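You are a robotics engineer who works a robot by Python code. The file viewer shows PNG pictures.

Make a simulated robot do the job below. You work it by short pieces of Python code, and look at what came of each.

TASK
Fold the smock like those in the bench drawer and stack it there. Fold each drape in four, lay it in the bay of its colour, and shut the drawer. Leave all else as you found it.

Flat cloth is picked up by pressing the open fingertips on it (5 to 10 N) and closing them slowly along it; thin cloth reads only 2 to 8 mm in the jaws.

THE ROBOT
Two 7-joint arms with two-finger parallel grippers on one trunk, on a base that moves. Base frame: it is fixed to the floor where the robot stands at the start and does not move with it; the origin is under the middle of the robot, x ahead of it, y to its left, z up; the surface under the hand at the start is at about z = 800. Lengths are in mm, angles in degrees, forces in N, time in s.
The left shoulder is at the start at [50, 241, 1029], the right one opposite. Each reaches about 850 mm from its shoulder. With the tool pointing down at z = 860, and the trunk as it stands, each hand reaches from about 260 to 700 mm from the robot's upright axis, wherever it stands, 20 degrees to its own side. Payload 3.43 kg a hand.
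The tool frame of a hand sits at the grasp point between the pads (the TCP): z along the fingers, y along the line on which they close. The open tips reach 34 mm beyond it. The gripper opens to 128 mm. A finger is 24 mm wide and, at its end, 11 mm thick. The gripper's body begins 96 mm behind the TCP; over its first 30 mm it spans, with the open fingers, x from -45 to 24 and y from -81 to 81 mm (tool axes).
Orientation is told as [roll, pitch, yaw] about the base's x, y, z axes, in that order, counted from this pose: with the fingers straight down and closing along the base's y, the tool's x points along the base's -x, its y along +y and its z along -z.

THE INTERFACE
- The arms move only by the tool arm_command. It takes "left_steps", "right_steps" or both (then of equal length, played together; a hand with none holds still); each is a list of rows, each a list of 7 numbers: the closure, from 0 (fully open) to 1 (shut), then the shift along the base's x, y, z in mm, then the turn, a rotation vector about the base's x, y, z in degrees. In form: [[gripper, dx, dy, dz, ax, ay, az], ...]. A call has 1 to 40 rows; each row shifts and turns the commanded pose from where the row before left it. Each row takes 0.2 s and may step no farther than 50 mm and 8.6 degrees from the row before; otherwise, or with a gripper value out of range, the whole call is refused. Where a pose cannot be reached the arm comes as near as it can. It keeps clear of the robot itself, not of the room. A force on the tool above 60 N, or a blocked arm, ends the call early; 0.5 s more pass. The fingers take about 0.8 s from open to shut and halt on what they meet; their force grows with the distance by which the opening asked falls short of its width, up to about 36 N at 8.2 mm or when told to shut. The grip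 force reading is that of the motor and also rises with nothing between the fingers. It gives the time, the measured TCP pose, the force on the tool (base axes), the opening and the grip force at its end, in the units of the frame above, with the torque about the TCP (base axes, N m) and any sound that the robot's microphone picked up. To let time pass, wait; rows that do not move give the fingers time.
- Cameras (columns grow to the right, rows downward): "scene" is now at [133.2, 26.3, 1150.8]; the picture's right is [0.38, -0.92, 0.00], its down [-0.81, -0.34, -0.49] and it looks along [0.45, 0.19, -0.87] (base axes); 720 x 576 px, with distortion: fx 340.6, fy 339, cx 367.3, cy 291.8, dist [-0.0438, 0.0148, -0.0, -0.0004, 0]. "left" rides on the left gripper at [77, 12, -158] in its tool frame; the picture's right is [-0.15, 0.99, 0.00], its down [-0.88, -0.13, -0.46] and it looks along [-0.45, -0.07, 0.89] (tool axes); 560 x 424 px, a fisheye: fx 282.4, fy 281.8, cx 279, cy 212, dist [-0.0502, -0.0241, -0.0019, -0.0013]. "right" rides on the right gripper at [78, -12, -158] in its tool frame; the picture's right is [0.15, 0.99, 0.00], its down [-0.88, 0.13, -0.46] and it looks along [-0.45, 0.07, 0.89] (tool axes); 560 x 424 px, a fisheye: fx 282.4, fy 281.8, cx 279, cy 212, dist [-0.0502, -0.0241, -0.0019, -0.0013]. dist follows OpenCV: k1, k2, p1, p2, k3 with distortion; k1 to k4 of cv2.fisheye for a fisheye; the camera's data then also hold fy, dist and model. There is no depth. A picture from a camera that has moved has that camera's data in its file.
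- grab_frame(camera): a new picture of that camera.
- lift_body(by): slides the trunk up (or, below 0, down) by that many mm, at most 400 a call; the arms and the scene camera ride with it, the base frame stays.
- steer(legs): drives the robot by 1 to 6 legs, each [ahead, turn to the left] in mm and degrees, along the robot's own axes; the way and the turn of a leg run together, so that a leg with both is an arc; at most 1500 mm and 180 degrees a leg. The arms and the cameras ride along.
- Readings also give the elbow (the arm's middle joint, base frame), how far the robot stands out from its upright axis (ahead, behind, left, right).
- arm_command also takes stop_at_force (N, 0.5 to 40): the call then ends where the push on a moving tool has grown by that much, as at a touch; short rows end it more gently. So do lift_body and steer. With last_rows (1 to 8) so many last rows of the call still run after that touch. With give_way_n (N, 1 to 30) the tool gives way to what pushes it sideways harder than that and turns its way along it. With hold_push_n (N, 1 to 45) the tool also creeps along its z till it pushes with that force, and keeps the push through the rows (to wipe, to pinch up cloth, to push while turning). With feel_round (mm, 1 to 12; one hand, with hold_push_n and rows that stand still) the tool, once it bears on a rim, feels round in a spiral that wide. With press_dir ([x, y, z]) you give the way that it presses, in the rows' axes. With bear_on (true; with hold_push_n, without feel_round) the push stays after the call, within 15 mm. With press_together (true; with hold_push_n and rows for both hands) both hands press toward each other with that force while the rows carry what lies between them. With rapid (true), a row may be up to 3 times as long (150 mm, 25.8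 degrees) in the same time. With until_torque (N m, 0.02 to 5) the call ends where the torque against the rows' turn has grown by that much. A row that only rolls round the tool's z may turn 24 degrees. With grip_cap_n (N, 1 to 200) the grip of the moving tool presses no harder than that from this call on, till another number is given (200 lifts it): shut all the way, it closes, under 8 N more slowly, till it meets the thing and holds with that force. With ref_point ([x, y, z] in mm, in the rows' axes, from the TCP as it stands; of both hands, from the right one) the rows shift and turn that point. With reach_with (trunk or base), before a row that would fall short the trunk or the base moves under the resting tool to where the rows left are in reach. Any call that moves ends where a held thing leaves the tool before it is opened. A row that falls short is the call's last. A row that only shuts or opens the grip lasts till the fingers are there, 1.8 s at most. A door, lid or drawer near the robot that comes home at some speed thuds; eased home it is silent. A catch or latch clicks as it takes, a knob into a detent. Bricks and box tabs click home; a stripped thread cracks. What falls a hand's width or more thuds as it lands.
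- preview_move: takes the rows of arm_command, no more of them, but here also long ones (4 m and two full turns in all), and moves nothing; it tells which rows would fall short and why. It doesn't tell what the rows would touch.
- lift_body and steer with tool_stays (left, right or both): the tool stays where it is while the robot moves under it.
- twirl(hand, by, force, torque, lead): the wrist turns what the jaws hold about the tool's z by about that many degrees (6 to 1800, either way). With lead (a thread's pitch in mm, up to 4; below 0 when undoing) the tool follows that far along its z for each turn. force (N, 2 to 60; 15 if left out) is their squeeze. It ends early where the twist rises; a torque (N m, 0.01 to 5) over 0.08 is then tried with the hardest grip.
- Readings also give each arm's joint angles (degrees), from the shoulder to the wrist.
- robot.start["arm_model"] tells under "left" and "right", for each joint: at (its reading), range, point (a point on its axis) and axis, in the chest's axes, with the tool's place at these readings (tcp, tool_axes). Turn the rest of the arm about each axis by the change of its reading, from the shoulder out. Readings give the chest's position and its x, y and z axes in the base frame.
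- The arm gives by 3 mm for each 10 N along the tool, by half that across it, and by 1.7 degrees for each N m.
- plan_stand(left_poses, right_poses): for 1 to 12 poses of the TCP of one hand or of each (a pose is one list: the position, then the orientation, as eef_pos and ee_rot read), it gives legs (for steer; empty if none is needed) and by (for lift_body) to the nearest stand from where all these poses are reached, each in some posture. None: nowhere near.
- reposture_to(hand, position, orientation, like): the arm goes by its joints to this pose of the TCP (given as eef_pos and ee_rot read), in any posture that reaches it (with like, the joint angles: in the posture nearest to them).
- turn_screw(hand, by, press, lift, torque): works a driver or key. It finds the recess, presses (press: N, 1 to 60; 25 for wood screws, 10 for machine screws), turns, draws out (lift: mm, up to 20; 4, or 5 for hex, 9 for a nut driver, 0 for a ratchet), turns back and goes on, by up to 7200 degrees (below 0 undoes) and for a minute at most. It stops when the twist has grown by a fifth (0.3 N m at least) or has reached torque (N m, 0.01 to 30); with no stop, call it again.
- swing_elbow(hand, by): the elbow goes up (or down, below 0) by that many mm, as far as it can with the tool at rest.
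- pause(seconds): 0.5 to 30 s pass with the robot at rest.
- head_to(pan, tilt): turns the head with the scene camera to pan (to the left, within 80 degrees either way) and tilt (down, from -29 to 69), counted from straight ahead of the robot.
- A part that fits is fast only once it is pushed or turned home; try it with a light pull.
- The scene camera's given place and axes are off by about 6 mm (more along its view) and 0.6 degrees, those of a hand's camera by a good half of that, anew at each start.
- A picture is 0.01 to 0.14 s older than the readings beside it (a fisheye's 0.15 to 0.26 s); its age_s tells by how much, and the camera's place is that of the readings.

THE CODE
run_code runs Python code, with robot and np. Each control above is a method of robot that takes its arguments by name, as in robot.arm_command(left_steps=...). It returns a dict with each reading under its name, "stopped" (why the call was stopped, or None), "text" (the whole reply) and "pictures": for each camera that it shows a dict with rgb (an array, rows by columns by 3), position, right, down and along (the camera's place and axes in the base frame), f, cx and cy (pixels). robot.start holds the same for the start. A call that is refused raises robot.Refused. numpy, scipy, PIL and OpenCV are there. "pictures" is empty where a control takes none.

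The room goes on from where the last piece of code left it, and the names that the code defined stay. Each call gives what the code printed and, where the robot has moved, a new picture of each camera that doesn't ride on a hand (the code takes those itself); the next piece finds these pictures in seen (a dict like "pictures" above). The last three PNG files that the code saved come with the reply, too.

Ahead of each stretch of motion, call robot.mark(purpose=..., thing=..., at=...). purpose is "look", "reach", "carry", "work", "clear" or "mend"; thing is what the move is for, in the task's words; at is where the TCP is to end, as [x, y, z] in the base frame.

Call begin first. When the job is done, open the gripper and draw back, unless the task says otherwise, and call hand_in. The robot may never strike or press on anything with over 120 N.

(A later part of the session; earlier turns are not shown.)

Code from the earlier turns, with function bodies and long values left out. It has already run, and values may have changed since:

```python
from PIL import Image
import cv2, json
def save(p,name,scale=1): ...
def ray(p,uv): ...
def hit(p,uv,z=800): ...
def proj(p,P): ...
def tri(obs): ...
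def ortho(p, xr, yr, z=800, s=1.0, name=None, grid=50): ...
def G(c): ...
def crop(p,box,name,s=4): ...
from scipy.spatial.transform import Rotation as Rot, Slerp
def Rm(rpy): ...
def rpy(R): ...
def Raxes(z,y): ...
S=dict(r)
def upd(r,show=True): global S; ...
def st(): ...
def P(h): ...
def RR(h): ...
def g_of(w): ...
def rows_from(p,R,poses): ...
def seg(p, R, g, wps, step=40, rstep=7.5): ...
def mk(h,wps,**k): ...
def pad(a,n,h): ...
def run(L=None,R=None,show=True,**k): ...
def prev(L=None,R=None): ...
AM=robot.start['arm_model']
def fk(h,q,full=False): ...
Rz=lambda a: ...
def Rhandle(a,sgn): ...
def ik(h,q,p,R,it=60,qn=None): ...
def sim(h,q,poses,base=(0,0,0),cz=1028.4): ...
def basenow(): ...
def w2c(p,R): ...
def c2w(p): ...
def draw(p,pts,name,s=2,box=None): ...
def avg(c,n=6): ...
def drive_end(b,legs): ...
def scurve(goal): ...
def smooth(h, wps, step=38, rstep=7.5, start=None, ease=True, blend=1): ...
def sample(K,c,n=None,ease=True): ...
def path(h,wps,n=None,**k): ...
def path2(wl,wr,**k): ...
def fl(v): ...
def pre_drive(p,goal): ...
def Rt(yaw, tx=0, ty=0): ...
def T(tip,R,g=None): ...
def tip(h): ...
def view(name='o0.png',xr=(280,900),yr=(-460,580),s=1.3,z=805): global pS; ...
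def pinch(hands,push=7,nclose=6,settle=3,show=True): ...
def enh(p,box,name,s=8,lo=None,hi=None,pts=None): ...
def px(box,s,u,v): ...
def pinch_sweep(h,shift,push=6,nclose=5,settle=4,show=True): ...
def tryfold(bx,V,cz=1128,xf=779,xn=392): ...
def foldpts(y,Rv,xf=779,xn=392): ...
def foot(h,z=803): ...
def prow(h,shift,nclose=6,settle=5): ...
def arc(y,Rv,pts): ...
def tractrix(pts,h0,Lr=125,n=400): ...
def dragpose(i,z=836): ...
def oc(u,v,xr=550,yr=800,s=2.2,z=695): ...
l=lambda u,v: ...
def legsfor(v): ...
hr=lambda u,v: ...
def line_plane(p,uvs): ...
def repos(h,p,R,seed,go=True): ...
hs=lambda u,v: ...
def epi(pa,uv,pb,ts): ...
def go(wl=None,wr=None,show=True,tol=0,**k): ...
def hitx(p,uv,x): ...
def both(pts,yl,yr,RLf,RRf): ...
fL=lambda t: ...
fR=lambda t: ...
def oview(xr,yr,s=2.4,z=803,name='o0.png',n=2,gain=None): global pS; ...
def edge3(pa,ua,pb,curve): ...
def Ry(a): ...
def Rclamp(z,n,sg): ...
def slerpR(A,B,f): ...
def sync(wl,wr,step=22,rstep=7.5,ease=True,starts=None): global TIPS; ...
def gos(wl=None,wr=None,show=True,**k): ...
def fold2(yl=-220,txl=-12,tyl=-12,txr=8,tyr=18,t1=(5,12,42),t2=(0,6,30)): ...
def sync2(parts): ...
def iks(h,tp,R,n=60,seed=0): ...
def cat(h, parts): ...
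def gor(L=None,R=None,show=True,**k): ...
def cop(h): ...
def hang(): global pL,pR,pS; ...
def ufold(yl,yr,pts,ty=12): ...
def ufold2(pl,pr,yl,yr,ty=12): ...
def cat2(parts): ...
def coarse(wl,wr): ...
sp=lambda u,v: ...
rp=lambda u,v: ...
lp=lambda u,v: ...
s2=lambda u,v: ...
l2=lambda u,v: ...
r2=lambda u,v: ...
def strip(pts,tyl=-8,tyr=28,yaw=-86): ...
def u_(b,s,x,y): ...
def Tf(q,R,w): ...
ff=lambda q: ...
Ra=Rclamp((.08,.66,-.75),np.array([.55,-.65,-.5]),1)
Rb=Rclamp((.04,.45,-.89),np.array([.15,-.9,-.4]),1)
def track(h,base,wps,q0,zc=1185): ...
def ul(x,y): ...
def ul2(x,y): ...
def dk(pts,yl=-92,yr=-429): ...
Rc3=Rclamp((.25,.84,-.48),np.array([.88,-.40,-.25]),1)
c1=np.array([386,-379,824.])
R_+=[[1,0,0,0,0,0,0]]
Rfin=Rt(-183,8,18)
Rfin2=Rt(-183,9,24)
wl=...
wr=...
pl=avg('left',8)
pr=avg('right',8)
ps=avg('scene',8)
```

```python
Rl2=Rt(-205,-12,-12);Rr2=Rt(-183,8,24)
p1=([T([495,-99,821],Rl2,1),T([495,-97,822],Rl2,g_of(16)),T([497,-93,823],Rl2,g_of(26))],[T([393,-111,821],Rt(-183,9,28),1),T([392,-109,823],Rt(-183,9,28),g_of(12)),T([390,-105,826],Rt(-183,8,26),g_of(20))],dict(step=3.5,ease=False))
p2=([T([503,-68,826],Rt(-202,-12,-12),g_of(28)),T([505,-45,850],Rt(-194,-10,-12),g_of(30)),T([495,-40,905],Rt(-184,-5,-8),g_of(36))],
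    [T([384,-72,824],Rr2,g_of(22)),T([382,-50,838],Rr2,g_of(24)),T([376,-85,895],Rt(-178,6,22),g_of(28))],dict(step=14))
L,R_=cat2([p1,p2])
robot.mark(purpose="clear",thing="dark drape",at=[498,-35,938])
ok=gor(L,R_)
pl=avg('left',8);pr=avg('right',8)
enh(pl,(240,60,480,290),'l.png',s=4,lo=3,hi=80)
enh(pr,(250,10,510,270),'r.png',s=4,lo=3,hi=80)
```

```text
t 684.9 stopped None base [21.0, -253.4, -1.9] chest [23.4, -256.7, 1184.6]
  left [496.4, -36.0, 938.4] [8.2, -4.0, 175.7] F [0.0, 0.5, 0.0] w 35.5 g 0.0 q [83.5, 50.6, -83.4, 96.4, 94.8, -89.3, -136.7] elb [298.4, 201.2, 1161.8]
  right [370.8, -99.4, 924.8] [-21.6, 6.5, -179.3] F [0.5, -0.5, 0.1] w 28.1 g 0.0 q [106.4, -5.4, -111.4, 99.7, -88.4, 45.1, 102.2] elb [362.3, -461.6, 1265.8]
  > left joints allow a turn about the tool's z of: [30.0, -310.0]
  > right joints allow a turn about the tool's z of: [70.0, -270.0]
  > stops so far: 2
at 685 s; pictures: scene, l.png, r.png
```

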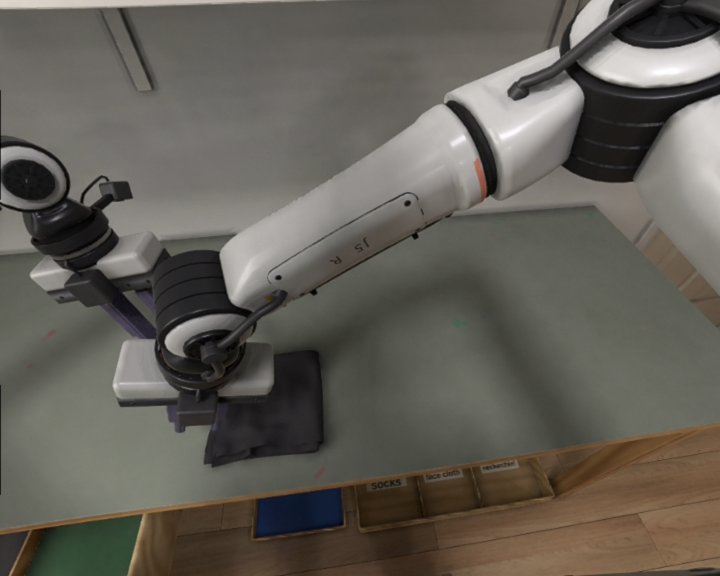

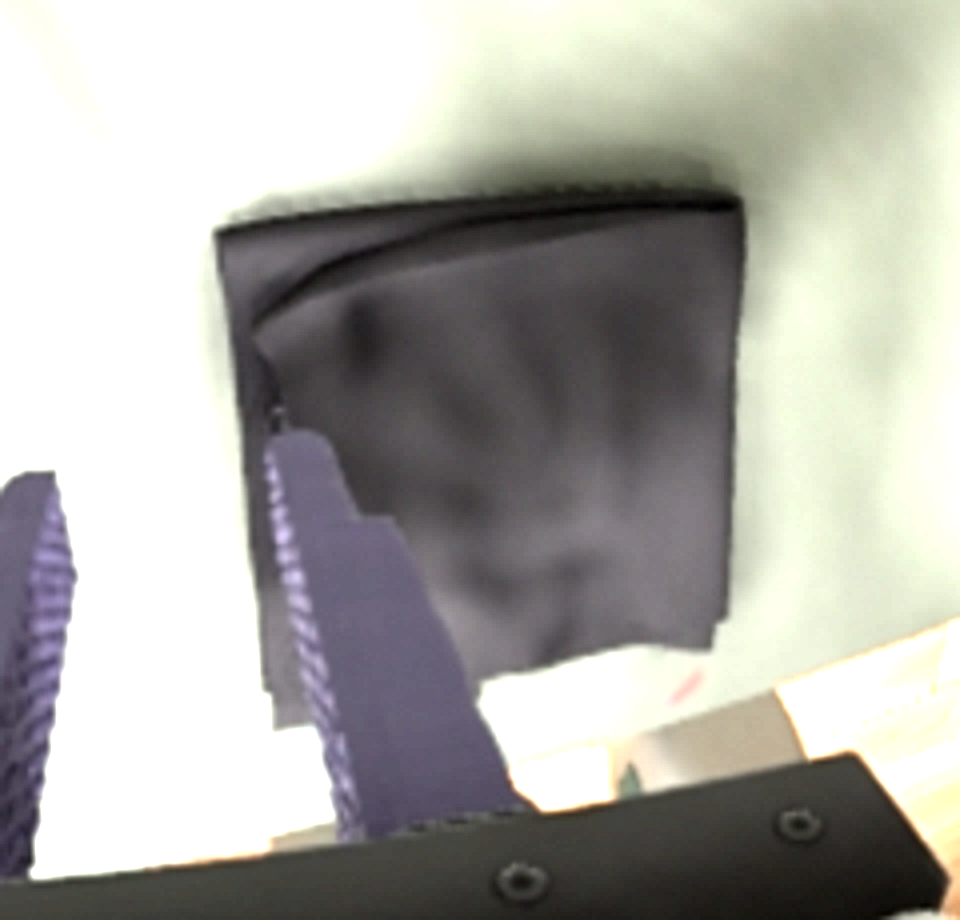

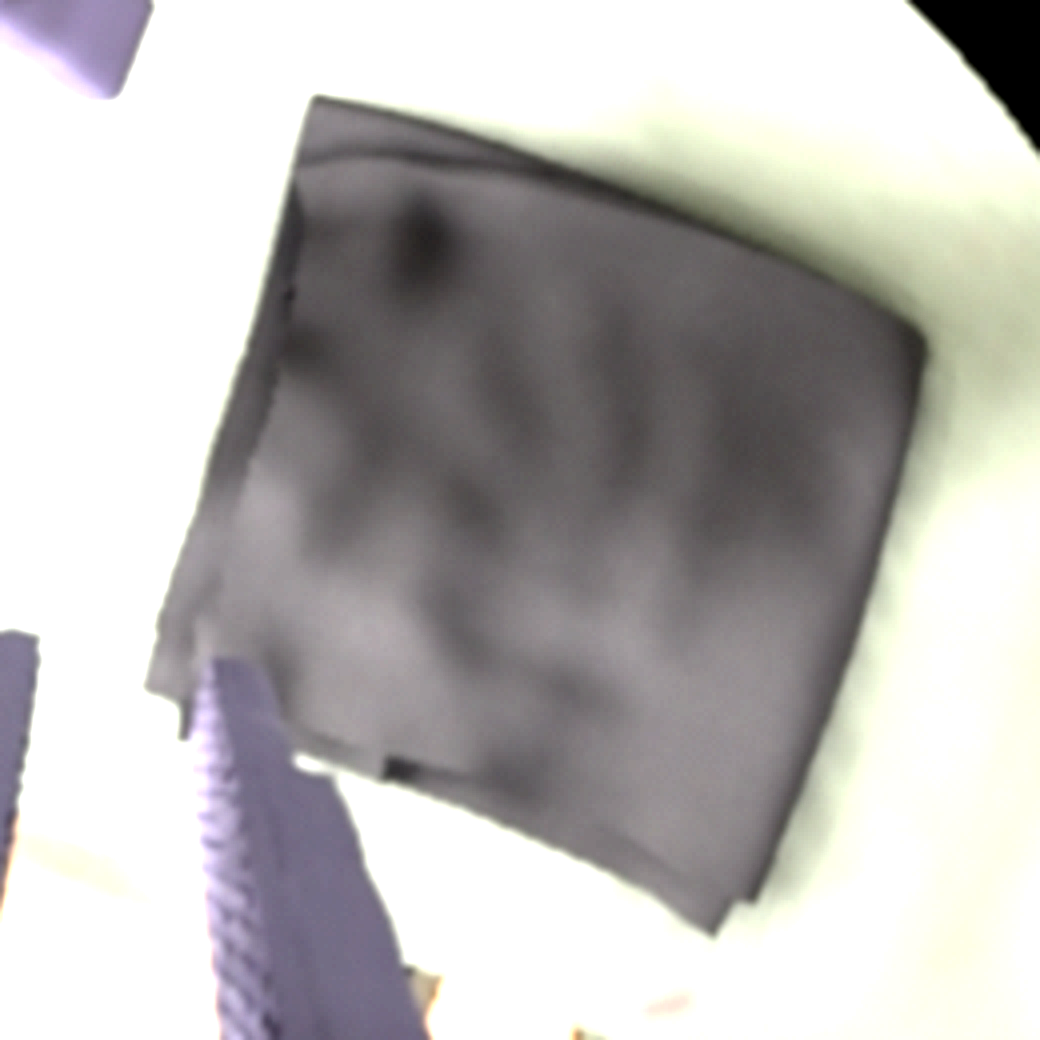

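```python
import inspect
print(st())
```

```text
t 684.9 stopped None base [21.0, -253.4, -1.9] chest [23.4, -256.7, 1184.6]
  left [496.4, -36.0, 938.4] [8.2, -4.0, 175.7] F [0.0, 0.5, 0.0] w 35.5 g 0.0 q [83.5, 50.6, -83.4, 96.4, 94.8, -89.3, -136.7] elb [298.4, 201.2, 1161.8]
  right [370.8, -99.4, 924.8] [-21.6, 6.5, -179.3] F [0.5, -0.5, 0.1] w 28.1 g 0.0 q [106.4, -5.4, -111.4, 99.7, -88.4, 45.1, 102.2] elb [362.3, -461.6, 1265.8]
  > left joints allow a turn about the tool's z of: [30.0, -310.0]
  > right joints allow a turn about the tool's z of: [70.0, -270.0]
  > stops so far: 2
None
at 685 s; pictures: none, as the robot has not moved
```

```python
pS=avg('scene',8);Image.fromarray(pS['rgb']).resize((1080,864)).save('a.png')
pL=avg('left',8);enh(pL,(0,0,560,424),'b.png',2,5,130)
pR=avg('right',8);enh(pR,(0,0,560,424),'c.png',2,5,130)
print(S['text'] if 'text' in S else S.keys())
```

```text
t: 684.9
left_eef_pos: [496.4, -36.0, 938.4]
left_ee_rot: [8.2, -4.0, 175.7]
left_ft_force: [0.0, 0.5, 0.0]
left_torque: [-0.01, 0.01, -0.02]
left_width: 35.5
left_grip_force: 0.0
left_joint angles: [83.5, 50.6, -83.4, 96.4, 94.8, -89.3, -136.7]
left_elbow: [298.4, 201.2, 1161.8]
right_eef_pos: [370.8, -99.4, 924.8]
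right_ee_rot: [-21.6, 6.5, -179.3]
right_ft_force: [0.5, -0.5, 0.1]
right_torque: [0.01, 0.01, -0.04]
right_width: 28.1
right_grip_force: 0.0
right_joint angles: [106.4, -5.4, -111.4, 99.7, -88.4, 45.1, 102.2]
right_elbow: [362.3, -461.6, 1265.8]
left joints allow a turn about the tool's z of: [30.0, -310.0]
right joints allow a turn about the tool's z of: [70.0, -270.0]
trunk travel left (down, up): [-357.0, 45.0]
robot x, y, heading: [21.0, -253.4, -1.9]
stands out: [581.0, 280.0, 533.0, 296.0]
chest position: [23.4, -256.7, 1184.6]
chest axes: [[0.9995, -0.0313, 0.0], [0.0313, 0.9995, 0.0], [0.0, 0.0, 1.0]]
head pan, tilt: [-8.0, 48.1]
stops so far: 2
at 685 s; pictures: a.png, b.png, c.png
```

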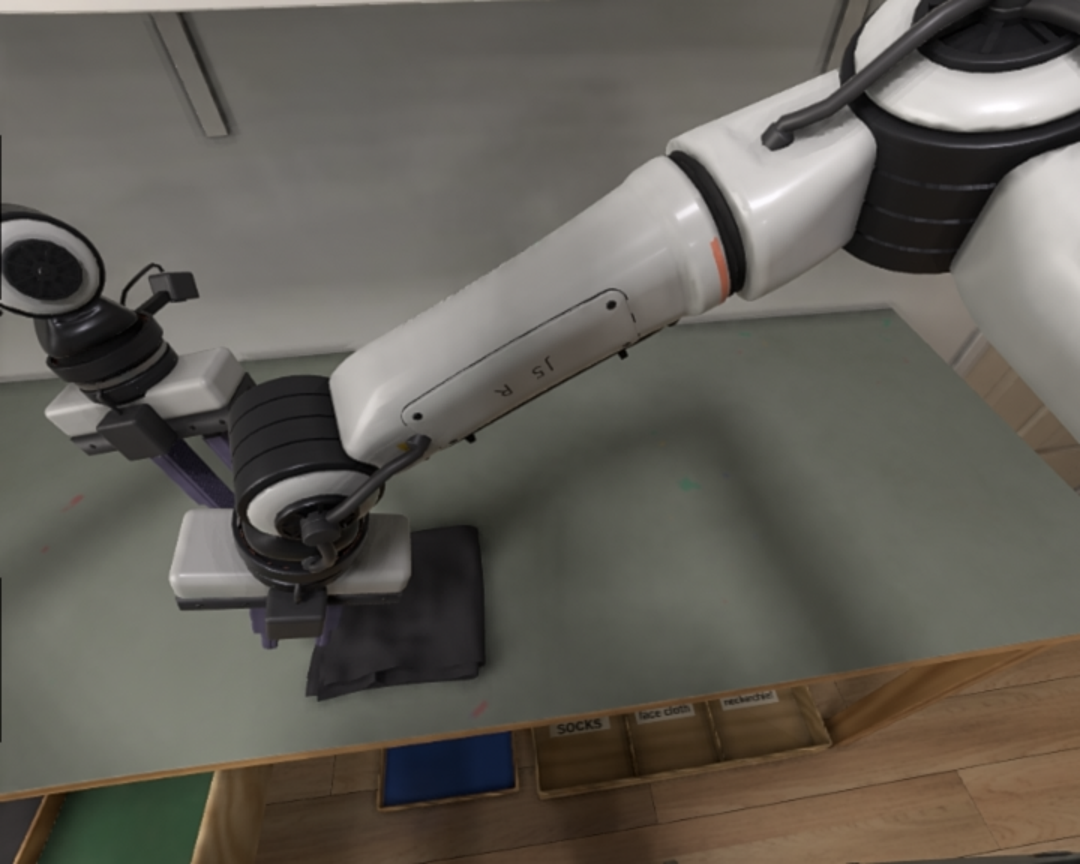

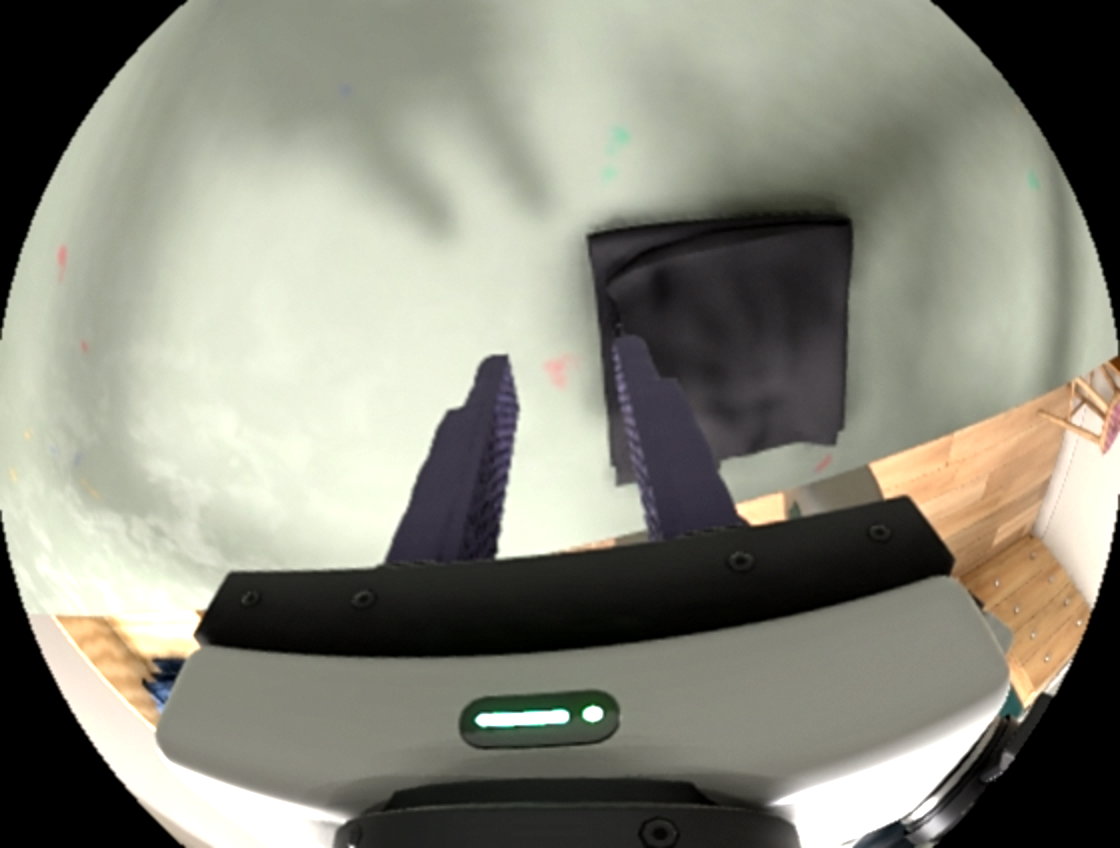

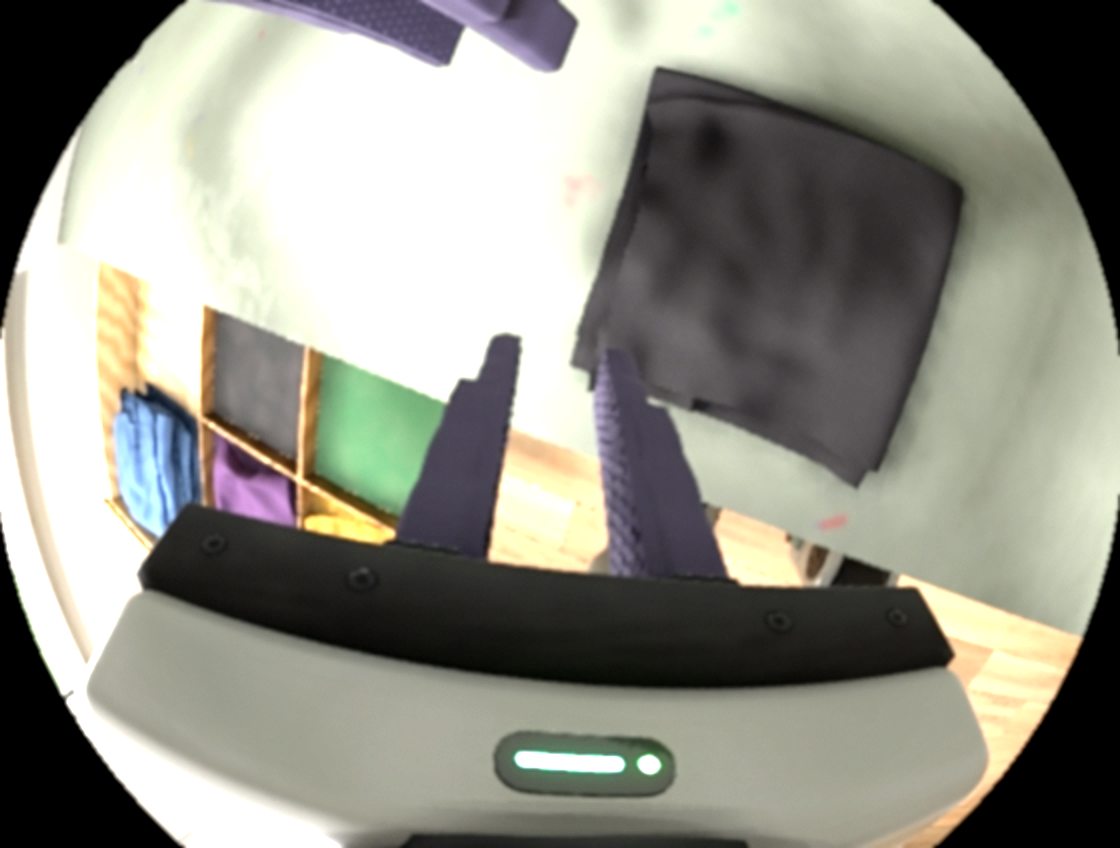

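```python
def gn(im,g): return np.clip(im.astype(float)*g,0,255).astype(np.uint8)
a=gn(ortho(pL,(300,560),(-290,-20),805,2.4),2);b=gn(ortho(pR,(300,560),(-290,-20),805,2.4),2);c=gn(ortho(pS,(300,560),(-290,-20),805,2.4),2)
Image.fromarray(np.hstack([a,b,c])).save('a.png')
Image.fromarray(ortho(pR,(-200,400),(0,800),675,1.3)).save('b.png')
print(AM['left']['range'],AM['right']['range'])
```

```text
[[-66.0, 170.0], [-23.0, 147.0], [-147.0, 147.0], [2.0, 144.0], [-164.0, 164.0], [-115.0, 115.0], [-172.0, 172.0]] [[-66.0, 170.0], [-23.0, 147.0], [-147.0, 147.0], [2.0, 144.0], [-164.0, 164.0], [-115.0, 115.0], [-172.0, 172.0]]
at 685 s; pictures: a.png, b.png
```

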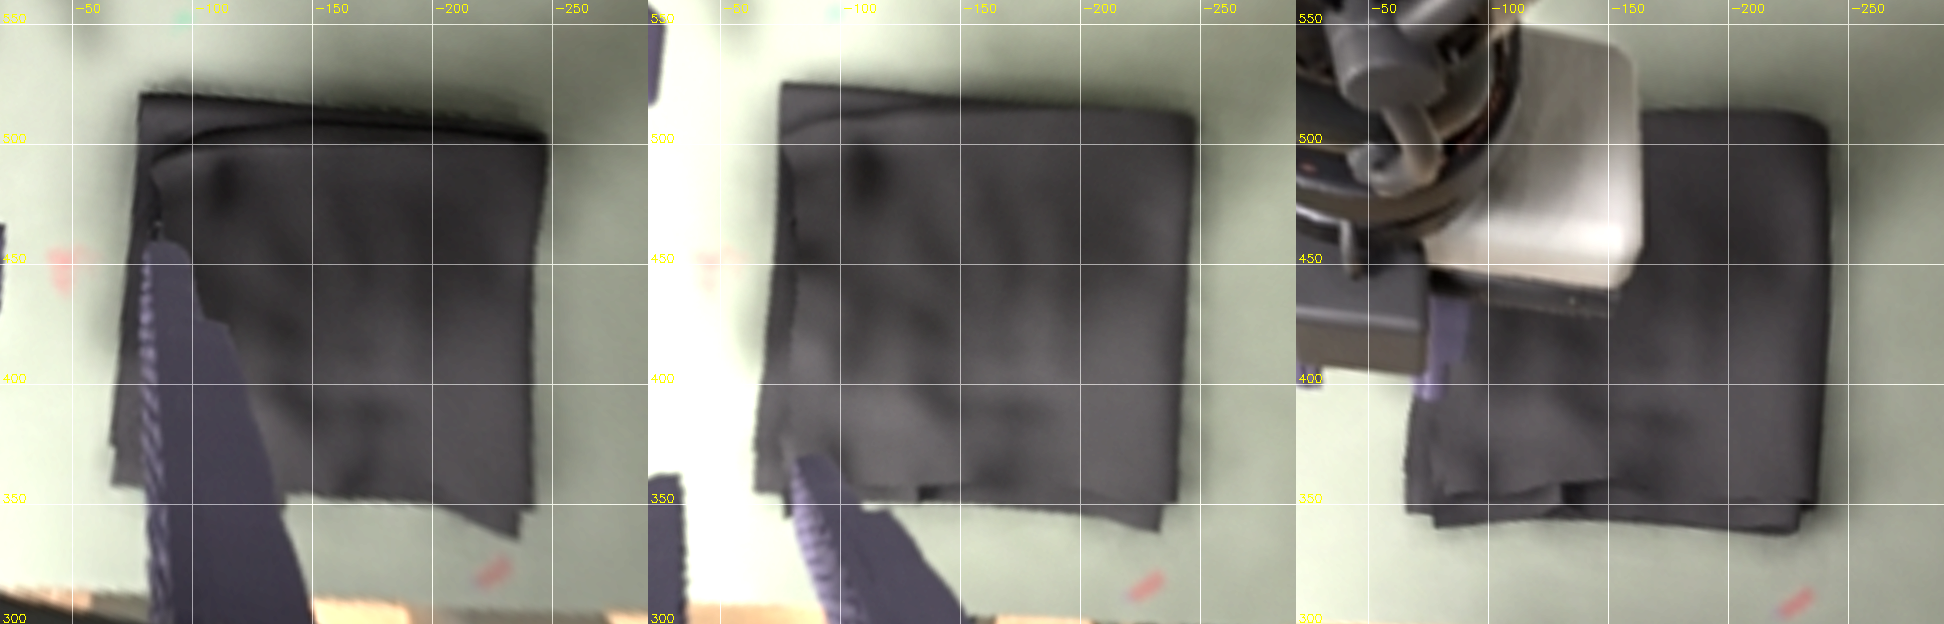

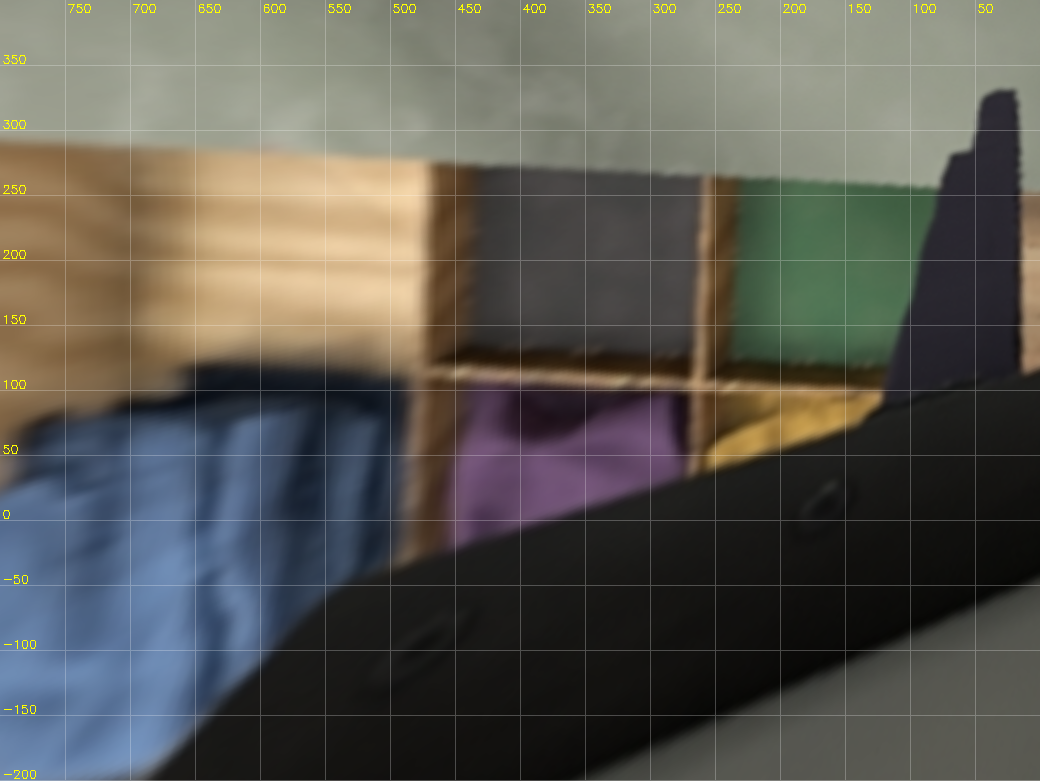

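```python
b0=np.array(S['robot x, y, heading'])
def equiv(bn):
    A=Rz(b0[2]-bn[2])
    return lambda t,R:(A@(np.array(t,float)-[bn[0],bn[1],0])+[b0[0],b0[1],0],A@R)
def longrows(h,wps):
    p0,R0_=P(h),RR(h);rows=[]
    for t,R in wps:
        p=np.array(t,float)-34*R[:,2];rows.append([.7]+fl(p-p0)+fl(Rot.from_matrix(R@R0_.T).as_rotvec(degrees=True)));p0,R0_=p,R
    return rows
def pair(c,yaw,lean,sep=100,tl=5,tr=-5):
    A=Rz(yaw);c=np.array(c,float)
    return (c+A@[-sep/2,0,0],A@Rt(0,tl,lean)),(c+A@[sep/2,0,0],A@Rt(180,tr,lean))
for th in (60,70,78):
    bn=drive_end(b0,[[-20,th]]);E=equiv(bn)
    WL=[((480,-10,900),Rt(235,0,0)),((420,-20,890),Rt(300,3,4))];WR=[((380,-250,890),Rt(180,3,12)),((460,-260,880),Rt(178,-4,8))]
    seq=[pair((422,-222,834),-3,8),pair((422,-222,805),-3,8),pair((405,-170,900),-3,15),pair((390,-140,985),-3,20)]
    for l,r in seq: WL.append(l);WR.append(r)
    for c,yaw,lean in [((130,230,975),30,30),((208,400,900),-2.5,45),((208,420,825),-2.5,45),((208,350,755),-2.5,35),((208,285,685),-2.5,25)]:
        l,r=pair(c,yaw,lean);WL.append(E(*l));WR.append(E(*r))
    r=robot.preview_move(left_steps=longrows('left',WL),right_steps=longrows('right',WR))
    print(th,bn.round(),r['text'])
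    for h,W in (('left',WL),('right',WR)):
        for o in track(h,b0,W,S[h+'_joint angles']): print('  ',h,o)
```

```text
60 [   4. -262.   58.] every row is in reach
   left (np.float64(0.3), 25, [85, 54, -87, 106, 87, -90, -71])
   left (np.float64(0.3), 21, [83, 57, -88, 123, 81, -92, 7])
   left (np.float64(0.0), 17, [76, 16, -93, 113, 71, -98, 96])
   left (np.float64(0.0), 20, [73, 16, -96, 112, 67, -95, 96])
   left (np.float64(0.0), 10, [87, 19, -92, 122, 84, -105, 101])
   left (np.float64(0.0), 12, [108, 20, -94, 125, 104, -103, 102])
   left (np.float64(0.0), 13, [107, 26, -104, 117, 82, -102, 60])
   left (np.float64(0.1), 22, [44, 22, -44, 96, 5, -93, -23])
   left (np.float64(0.0), 34, [40, 21, -46, 86, 2, -81, -20])
   left (np.float64(0.0), 32, [34, 20, -47, 88, 6, -83, -18])
   left (np.float64(0.0), 34, [29, 17, -48, 85, 10, -81, -17])
   right (np.float64(0.0), 28, [110, 17, -116, 116, -84, 52, 93])
   right (np.float64(0.0), 34, [103, 13, -113, 90, -70, 64, 69])
   right (np.float64(0.0), 29, [95, 6, -114, 80, -72, 63, 69])
   right (np.float64(0.0), 28, [92, 5, -114, 78, -75, 61, 68])
   right (np.float64(0.0), 29, [98, 6, -105, 84, -70, 63, 73])
   right (np.float64(0.0), 29, [104, 6, -98, 86, -66, 66, 76])
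   right (np.float64(0.0), 32, [102, 9, -102, 79, -74, 52, 95])
   right (np.float64(0.1), 19, [92, -4, -116, 54, -101, 30, 135])
   right (np.float64(0.3), 11, [77, -12, -109, 32, -99, 27, 117])
   right (np.float64(0.0), 15, [81, -8, -127, 45, -89, 26, 127])
   right (np.float64(0.0), 18, [75, -5, -124, 47, -90, 32, 123])
70 [   5. -264.   68.] every row is in reach
   left (np.float64(0.3), 25, [85, 54, -87, 106, 87, -90, -71])
   left (np.float64(0.3), 21, [83, 57, -88, 123, 81, -92, 7])
   left (np.float64(0.0), 17, [76, 16, -93, 113, 71, -98, 96])
   left (np.float64(0.0), 20, [73, 16, -96, 112, 67, -95, 96])
   left (np.float64(0.0), 10, [87, 19, -92, 122, 84, -105, 101])
   left (np.float64(0.0), 12, [108, 20, -94, 125, 104, -103, 102])
   left (np.float64(0.4), 13, [104, 15, -99, 108, 79, -102, 52])
   left (np.float64(0.0), 27, [49, 9, -48, 84, 3, -88, -28])
   left (np.float64(0.0), 31, [46, 8, -50, 73, 0, -75, -25])
   left (np.float64(0.0), 30, [39, 7, -51, 76, 4, -78, -23])
   left (np.float64(0.0), 29, [34, 6, -51, 73, 8, -77, -23])
   right (np.float64(0.0), 28, [110, 17, -116, 116, -84, 52, 93])
   right (np.float64(0.0), 34, [103, 13, -113, 90, -70, 64, 69])
   right (np.float64(0.0), 29, [95, 6, -114, 80, -72, 63, 69])
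   right (np.float64(0.0), 28, [92, 5, -114, 78, -75, 61, 68])
   right (np.float64(0.0), 29, [98, 6, -105, 84, -70, 63, 73])
   right (np.float64(0.0), 29, [104, 6, -98, 86, -66, 66, 76])
   right (np.float64(0.0), 41, [105, 23, -106, 91, -79, 50, 105])
   right (np.float64(0.1), 22, [91, 14, -110, 71, -119, 36, 150])
   right (np.float64(0.1), 24, [83, 6, -115, 56, -119, 27, 148])
   right (np.float64(0.0), 26, [79, 11, -114, 63, -117, 33, 146])
   right (np.float64(0.0), 32, [73, 12, -114, 64, -112, 36, 140])
78 [   6. -265.   76.] every row is in reach
   left (np.float64(0.3), 25, [85, 54, -87, 106, 87, -90, -71])
   left (np.float64(0.3), 21, [83, 57, -88, 123, 81, -92, 7])
   left (np.float64(0.0), 17, [76, 16, -93, 113, 71, -98, 96])
   left (np.float64(0.0), 20, [73, 16, -96, 112, 67, -95, 96])
   left (np.float64(0.0), 10, [87, 19, -92, 122, 84, -105, 101])
   left (np.float64(0.0), 12, [108, 20, -94, 125, 104, -103, 102])
   left (np.float64(0.0), 14, [101, 6, -97, 101, 76, -101, 46])
   left (np.float64(0.0), 21, [52, -2, -50, 73, 2, -82, -31])
   left (np.float64(0.0), 20, [50, -3, -52, 61, 0, -69, -28])
   left (np.float64(0.0), 20, [43, -3, -53, 65, 3, -73, -27])
   left (np.float64(0.0), 19, [38, -4, -54, 62, 8, -73, -27])
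   right (np.float64(0.0), 28, [110, 17, -116, 116, -84, 52, 93])
   right (np.float64(0.0), 34, [103, 13, -113, 90, -70, 64, 69])
   right (np.float64(0.0), 29, [95, 6, -114, 80, -72, 63, 69])
   right (np.float64(0.0), 28, [92, 5, -114, 78, -75, 61, 68])
   right (np.float64(0.0), 29, [98, 6, -105, 84, -70, 63, 73])
   right (np.float64(0.0), 29, [104, 6, -98, 86, -66, 66, 76])
   right (np.float64(0.1), 38, [108, 34, -109, 100, -83, 49, 111])
   right (np.float64(0.1), 16, [89, 27, -106, 82, -128, 42, 156])
   right (np.float64(0.0), 18, [79, 22, -104, 69, -133, 35, 154])
   right (np.float64(0.0), 20, [75, 25, -106, 75, -129, 39, 152])
   right (np.float64(0.0), 22, [73, 25, -113, 75, -121, 38, 150])
at 685 s; pictures: scene
```

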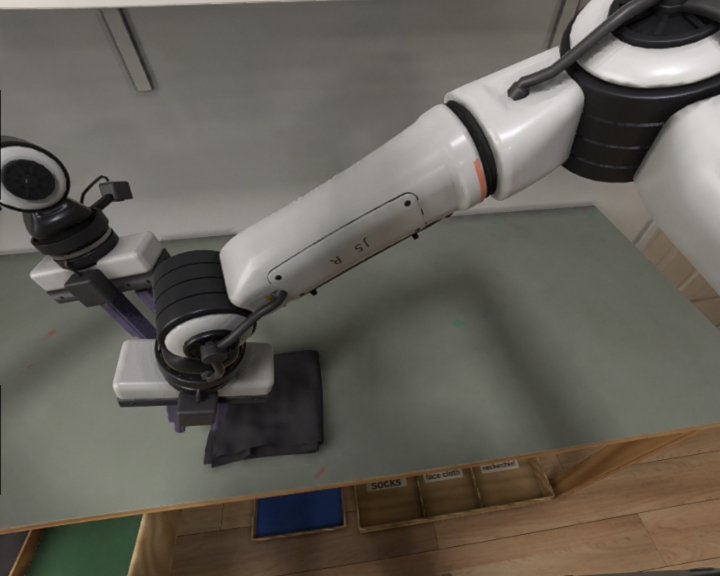

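```python
robot.mark(purpose='reach',thing='dark drape',at=[370,-226,838])
g44=g_of(44)
RLp=Rt(-2.5,4,8);RRp=Rt(177.5,-4,8)
wl=[T((470,-20,900),Rt(236,0,-2),g44),T((415,-70,882),Rt(298,2,3),g44),T((376,-170,852),Rt(343,4,7),g44),T((370,-220,834),RLp,g44)]
wr=[T((398,-190,884),Rt(180,3,15),g44),T((455,-224,856),Rt(178,-3,10),g44),T((474,-225,840),Rt(177.5,-4,8),g44),T((475,-225,834),RRp,g44)]
ok=gos(wl,wr,step=26,rstep=8.2)
def ovl(cam,xr,yr,z,s=3,gain=2,pts=None,n=6):
    p=avg(cam,n);im=gn(ortho(p,xr,yr,z,s),gain)
    for q in (pts if pts is not None else []): cv2.circle(im,(int((yr[1]-q[1])*s),int((xr[1]-q[0])*s)),3,(255,0,0),-1)
    return im,p
pts=foot('left',806)+foot('right',806)
ims=[ovl(c,(310,540),(-300,-120),806,3.2,2,pts)[0] for c in ('left','right','scene')]
Image.fromarray(np.hstack(ims)).save('a.png')
```

```text
t 690.4 stopped None base [21.0, -253.4, -1.9] chest [23.4, -256.7, 1184.4]
  left [368.5, -226.0, 868.7] [8.6, -3.8, -2.9] F [0.7, 0.8, -0.3] w 43.6 g 0.0 q [73.1, 16.0, -89.8, 112.2, 70.1, -100.8, 94.7] elb [371.3, 40.8, 1094.5]
  right [479.5, -228.3, 867.8] [-8.0, -4.4, 177.7] F [-0.6, 0.2, -0.2] w 44.3 g 0.1 q [96.2, 4.2, -114.7, 77.7, -70.4, 62.0, 67.4] elb [379.2, -514.2, 1209.9]
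  > left joints allow a turn about the tool's z of: [270.0, -80.0]
  > right joints allow a turn about the tool's z of: [120.0, -240.0]
  > stops so far: 2
at 690 s; pictures: scene, a.png
```

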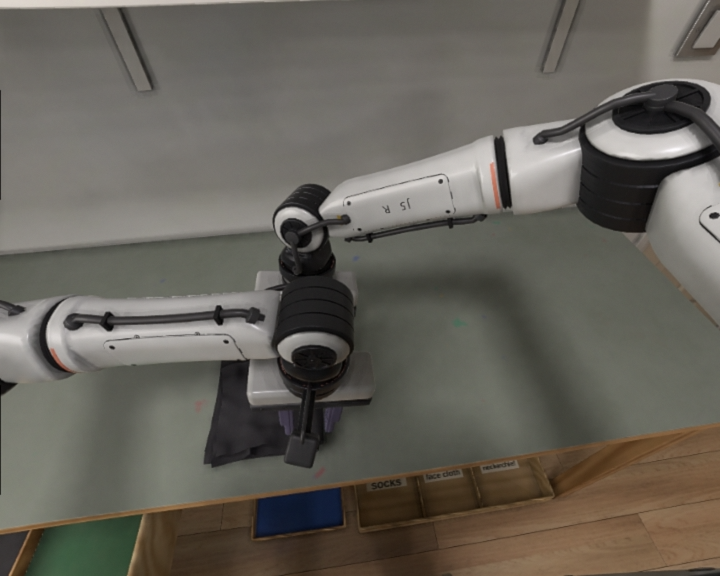

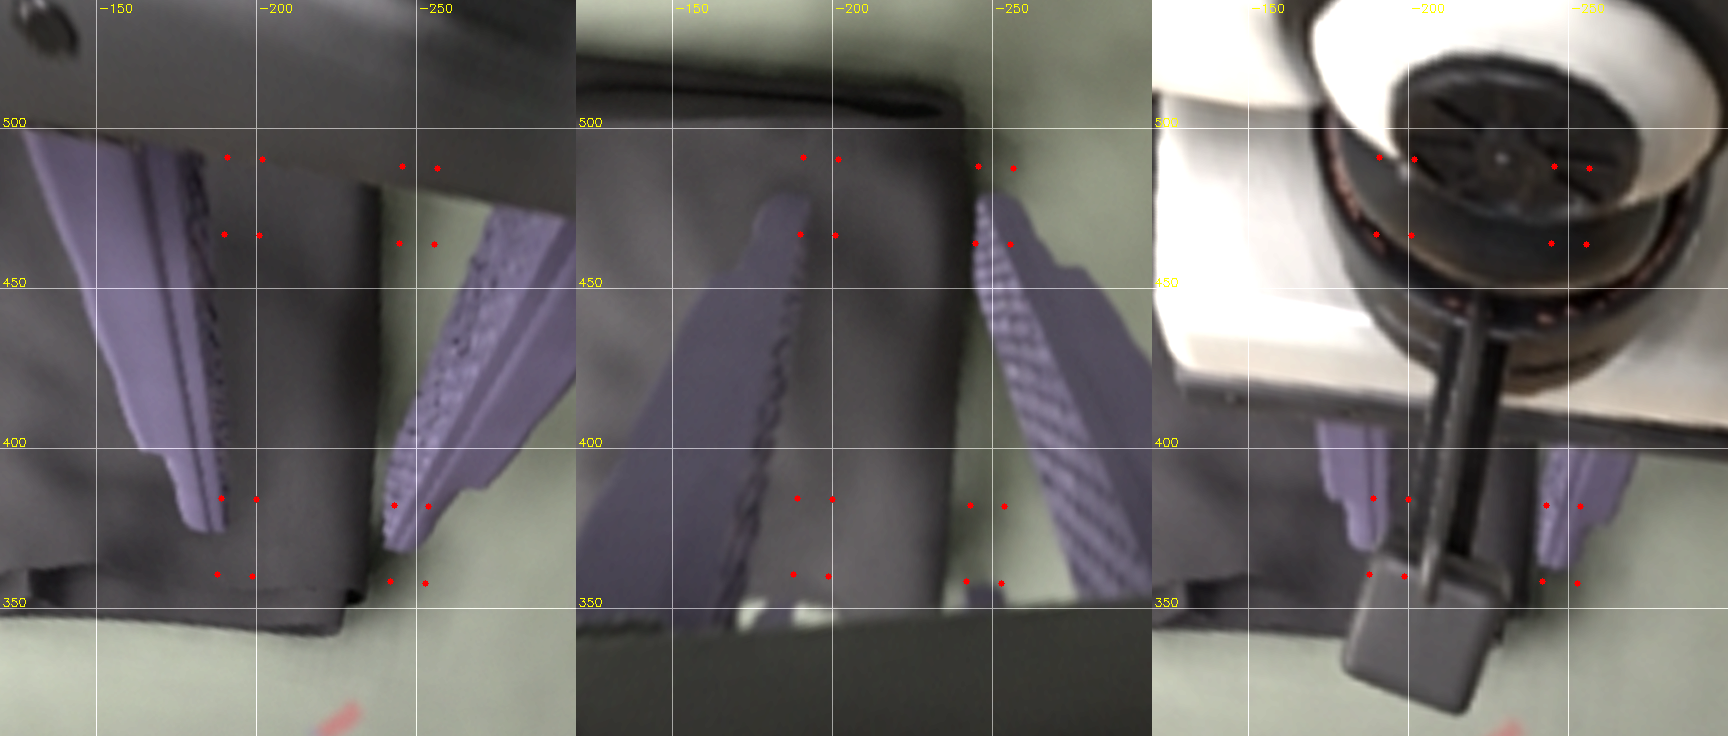

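```python
ok=gos([T((375,-220,809),RLp,g44)],[T((475,-225.5,809),RRp,g44)],step=12,show=False)
st()
if ok:
    n=6;s=np.array([0.6,13,0])/n
    rows=[[g44,0,0,0,0,0,0]]*2+[[g44+(1-g44)*(i+1)/n,*s,0,0,0] for i in range(n)]+[[1,0,0,0,0,0,0]]
    try:
        r=run(L=rows,R=rows,hold_push_n=5);print(tip('left'),tip('right'))
    except robot.Refused as e: print('refused',e)
pL=avg('left',6);pR=avg('right',6)
Image.fromarray(np.hstack([enh(pL,(160,90,440,300),None,3,5,130),enh(pR,(140,90,420,300),None,3,5,130)])).save('a.png')
```

```text
t 691.6 stopped None base [21.0, -253.4, -1.9] chest [23.4, -256.6, 1185.4]
  left [372.4, -221.7, 841.9] [8.0, -3.7, -2.9] F [0.2, 0.7, 0.3] w 43.6 g 0.1 q [71.3, 17.1, -92.5, 110.5, 67.1, -97.0, 93.0] elb [369.5, 46.8, 1088.9]
  right [476.8, -230.7, 841.6] [-7.9, -4.3, 178.2] F [0.5, -0.8, -0.3] w 44.3 g 0.1 q [93.7, 3.8, -116.3, 77.4, -72.3, 59.7, 67.3] elb [375.0, -511.3, 1197.9]
  > left joints allow a turn about the tool's z of: [170.0, -90.0]
  > right joints allow a turn about the tool's z of: [110.0, -150.0]
  > stops so far: 2
t 693.9 stopped None base [21.0, -253.4, -1.9] chest [21.9, -257.1, 1184.9]
  left [374.0, -209.7, 837.3] [7.6, -3.8, -2.4] F [1.6, -1.2, 4.7] w 8.5 g 5.4 q [70.7, 19.8, -92.8, 112.0, 66.0, -96.0, 92.3] elb [364.2, 61.1, 1085.0]
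  right [476.0, -214.3, 837.7] [-7.6, -4.1, 178.2] F [-0.8, -3.3, 7.2] w 6.1 g 9.8 q [92.7, 1.2, -116.2, 74.8, -72.4, 59.9, 67.7] elb [375.6, -496.7, 1193.0]
  > left joints allow a turn about the tool's z of: [160.0, -90.0]
  > right joints allow a turn about the tool's z of: [110.0, -150.0]
  > stops so far: 2
[ 376.41986228 -205.30075716  803.67276507] [ 473.73287543 -209.72981552  804.08492065]
at 694 s; pictures: scene, a.png
```

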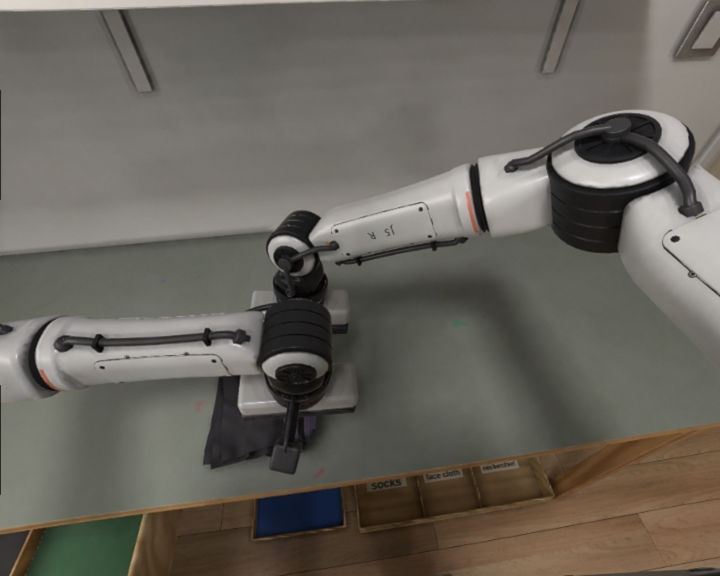

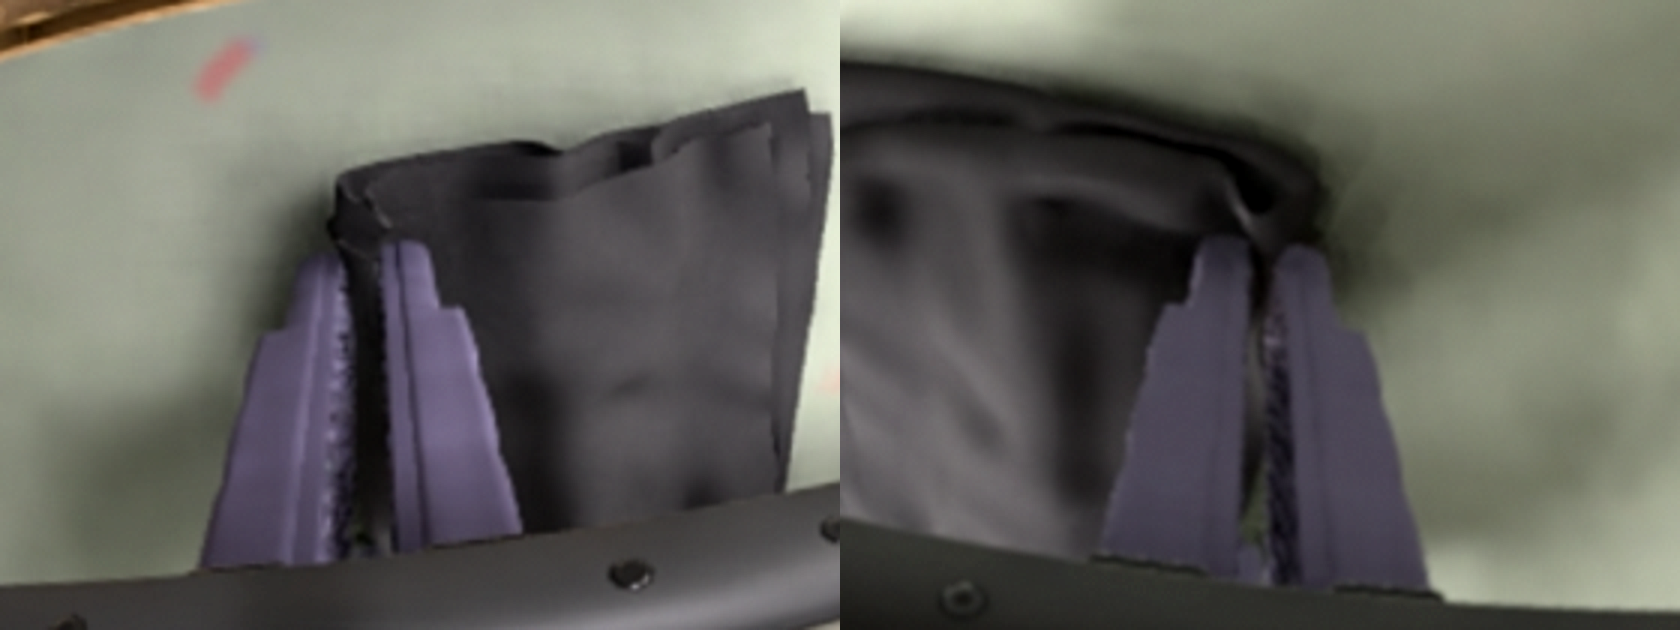

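```python
robot.mark(purpose='carry',thing='dark drape',at=[345,-130,1015])
def pair(c,yaw,lean,sep=99,tl=4,tr=-4): 
    A=Rz(yaw);c=np.array(c,float)
    return T(c+A@[-sep/2,0,0],A@Rt(0,tl,lean),1),T(c+A@[sep/2,0,0],A@Rt(180,tr,lean),1)
def pairs(L,**k):
    q=[pair(*a,**k) for a in L];return [a for a,b in q],[b for a,b in q]
wl,wr=pairs([((425,-205,820),-2.5,9),((422,-185,865),-2.5,12),((412,-150,925),-2.5,17),((398,-118,988),-4,22)])
L,Rr=sync(wl,wr,step=18)
ok=gor([[1,0,0,0,0,0,0]]+L,[[1,0,0,0,0,0,0]]+Rr)
pL=avg('left',6);pR=avg('right',6)
Image.fromarray(np.hstack([enh(pL,(100,0,500,330),None,2,5,130),enh(pR,(80,0,480,330),None,2,5,130)])).save('a.png')
pS=avg('scene',6);enh(pS,(80,250,400,520),'b.png',3,5,130)
```

```text
t 697.4 stopped None base [21.0, -253.4, -1.9] chest [22.3, -256.1, 1184.1]
  left [346.6, -124.6, 1016.6] [22.4, -3.3, -4.9] F [3.0, -0.1, -0.5] w 2.7 g 23.5 q [113.6, 23.2, -101.4, 124.8, 105.6, -99.2, 95.0] elb [353.0, 80.2, 1299.6]
  right [448.3, -134.4, 1016.7] [-22.2, -4.2, 176.8] F [-2.2, 0.3, -0.6] w 2.5 g 35.8 q [106.3, 3.6, -100.9, 83.1, -63.2, 61.8, 76.3] elb [364.0, -507.8, 1267.5]
  > left joints allow a turn about the tool's z of: [270.0, -80.0]
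  > right joints allow a turn about the tool's z of: [130.0, -170.0]
  > stops so far: 2
at 698 s; pictures: scene, a.png, b.png
```

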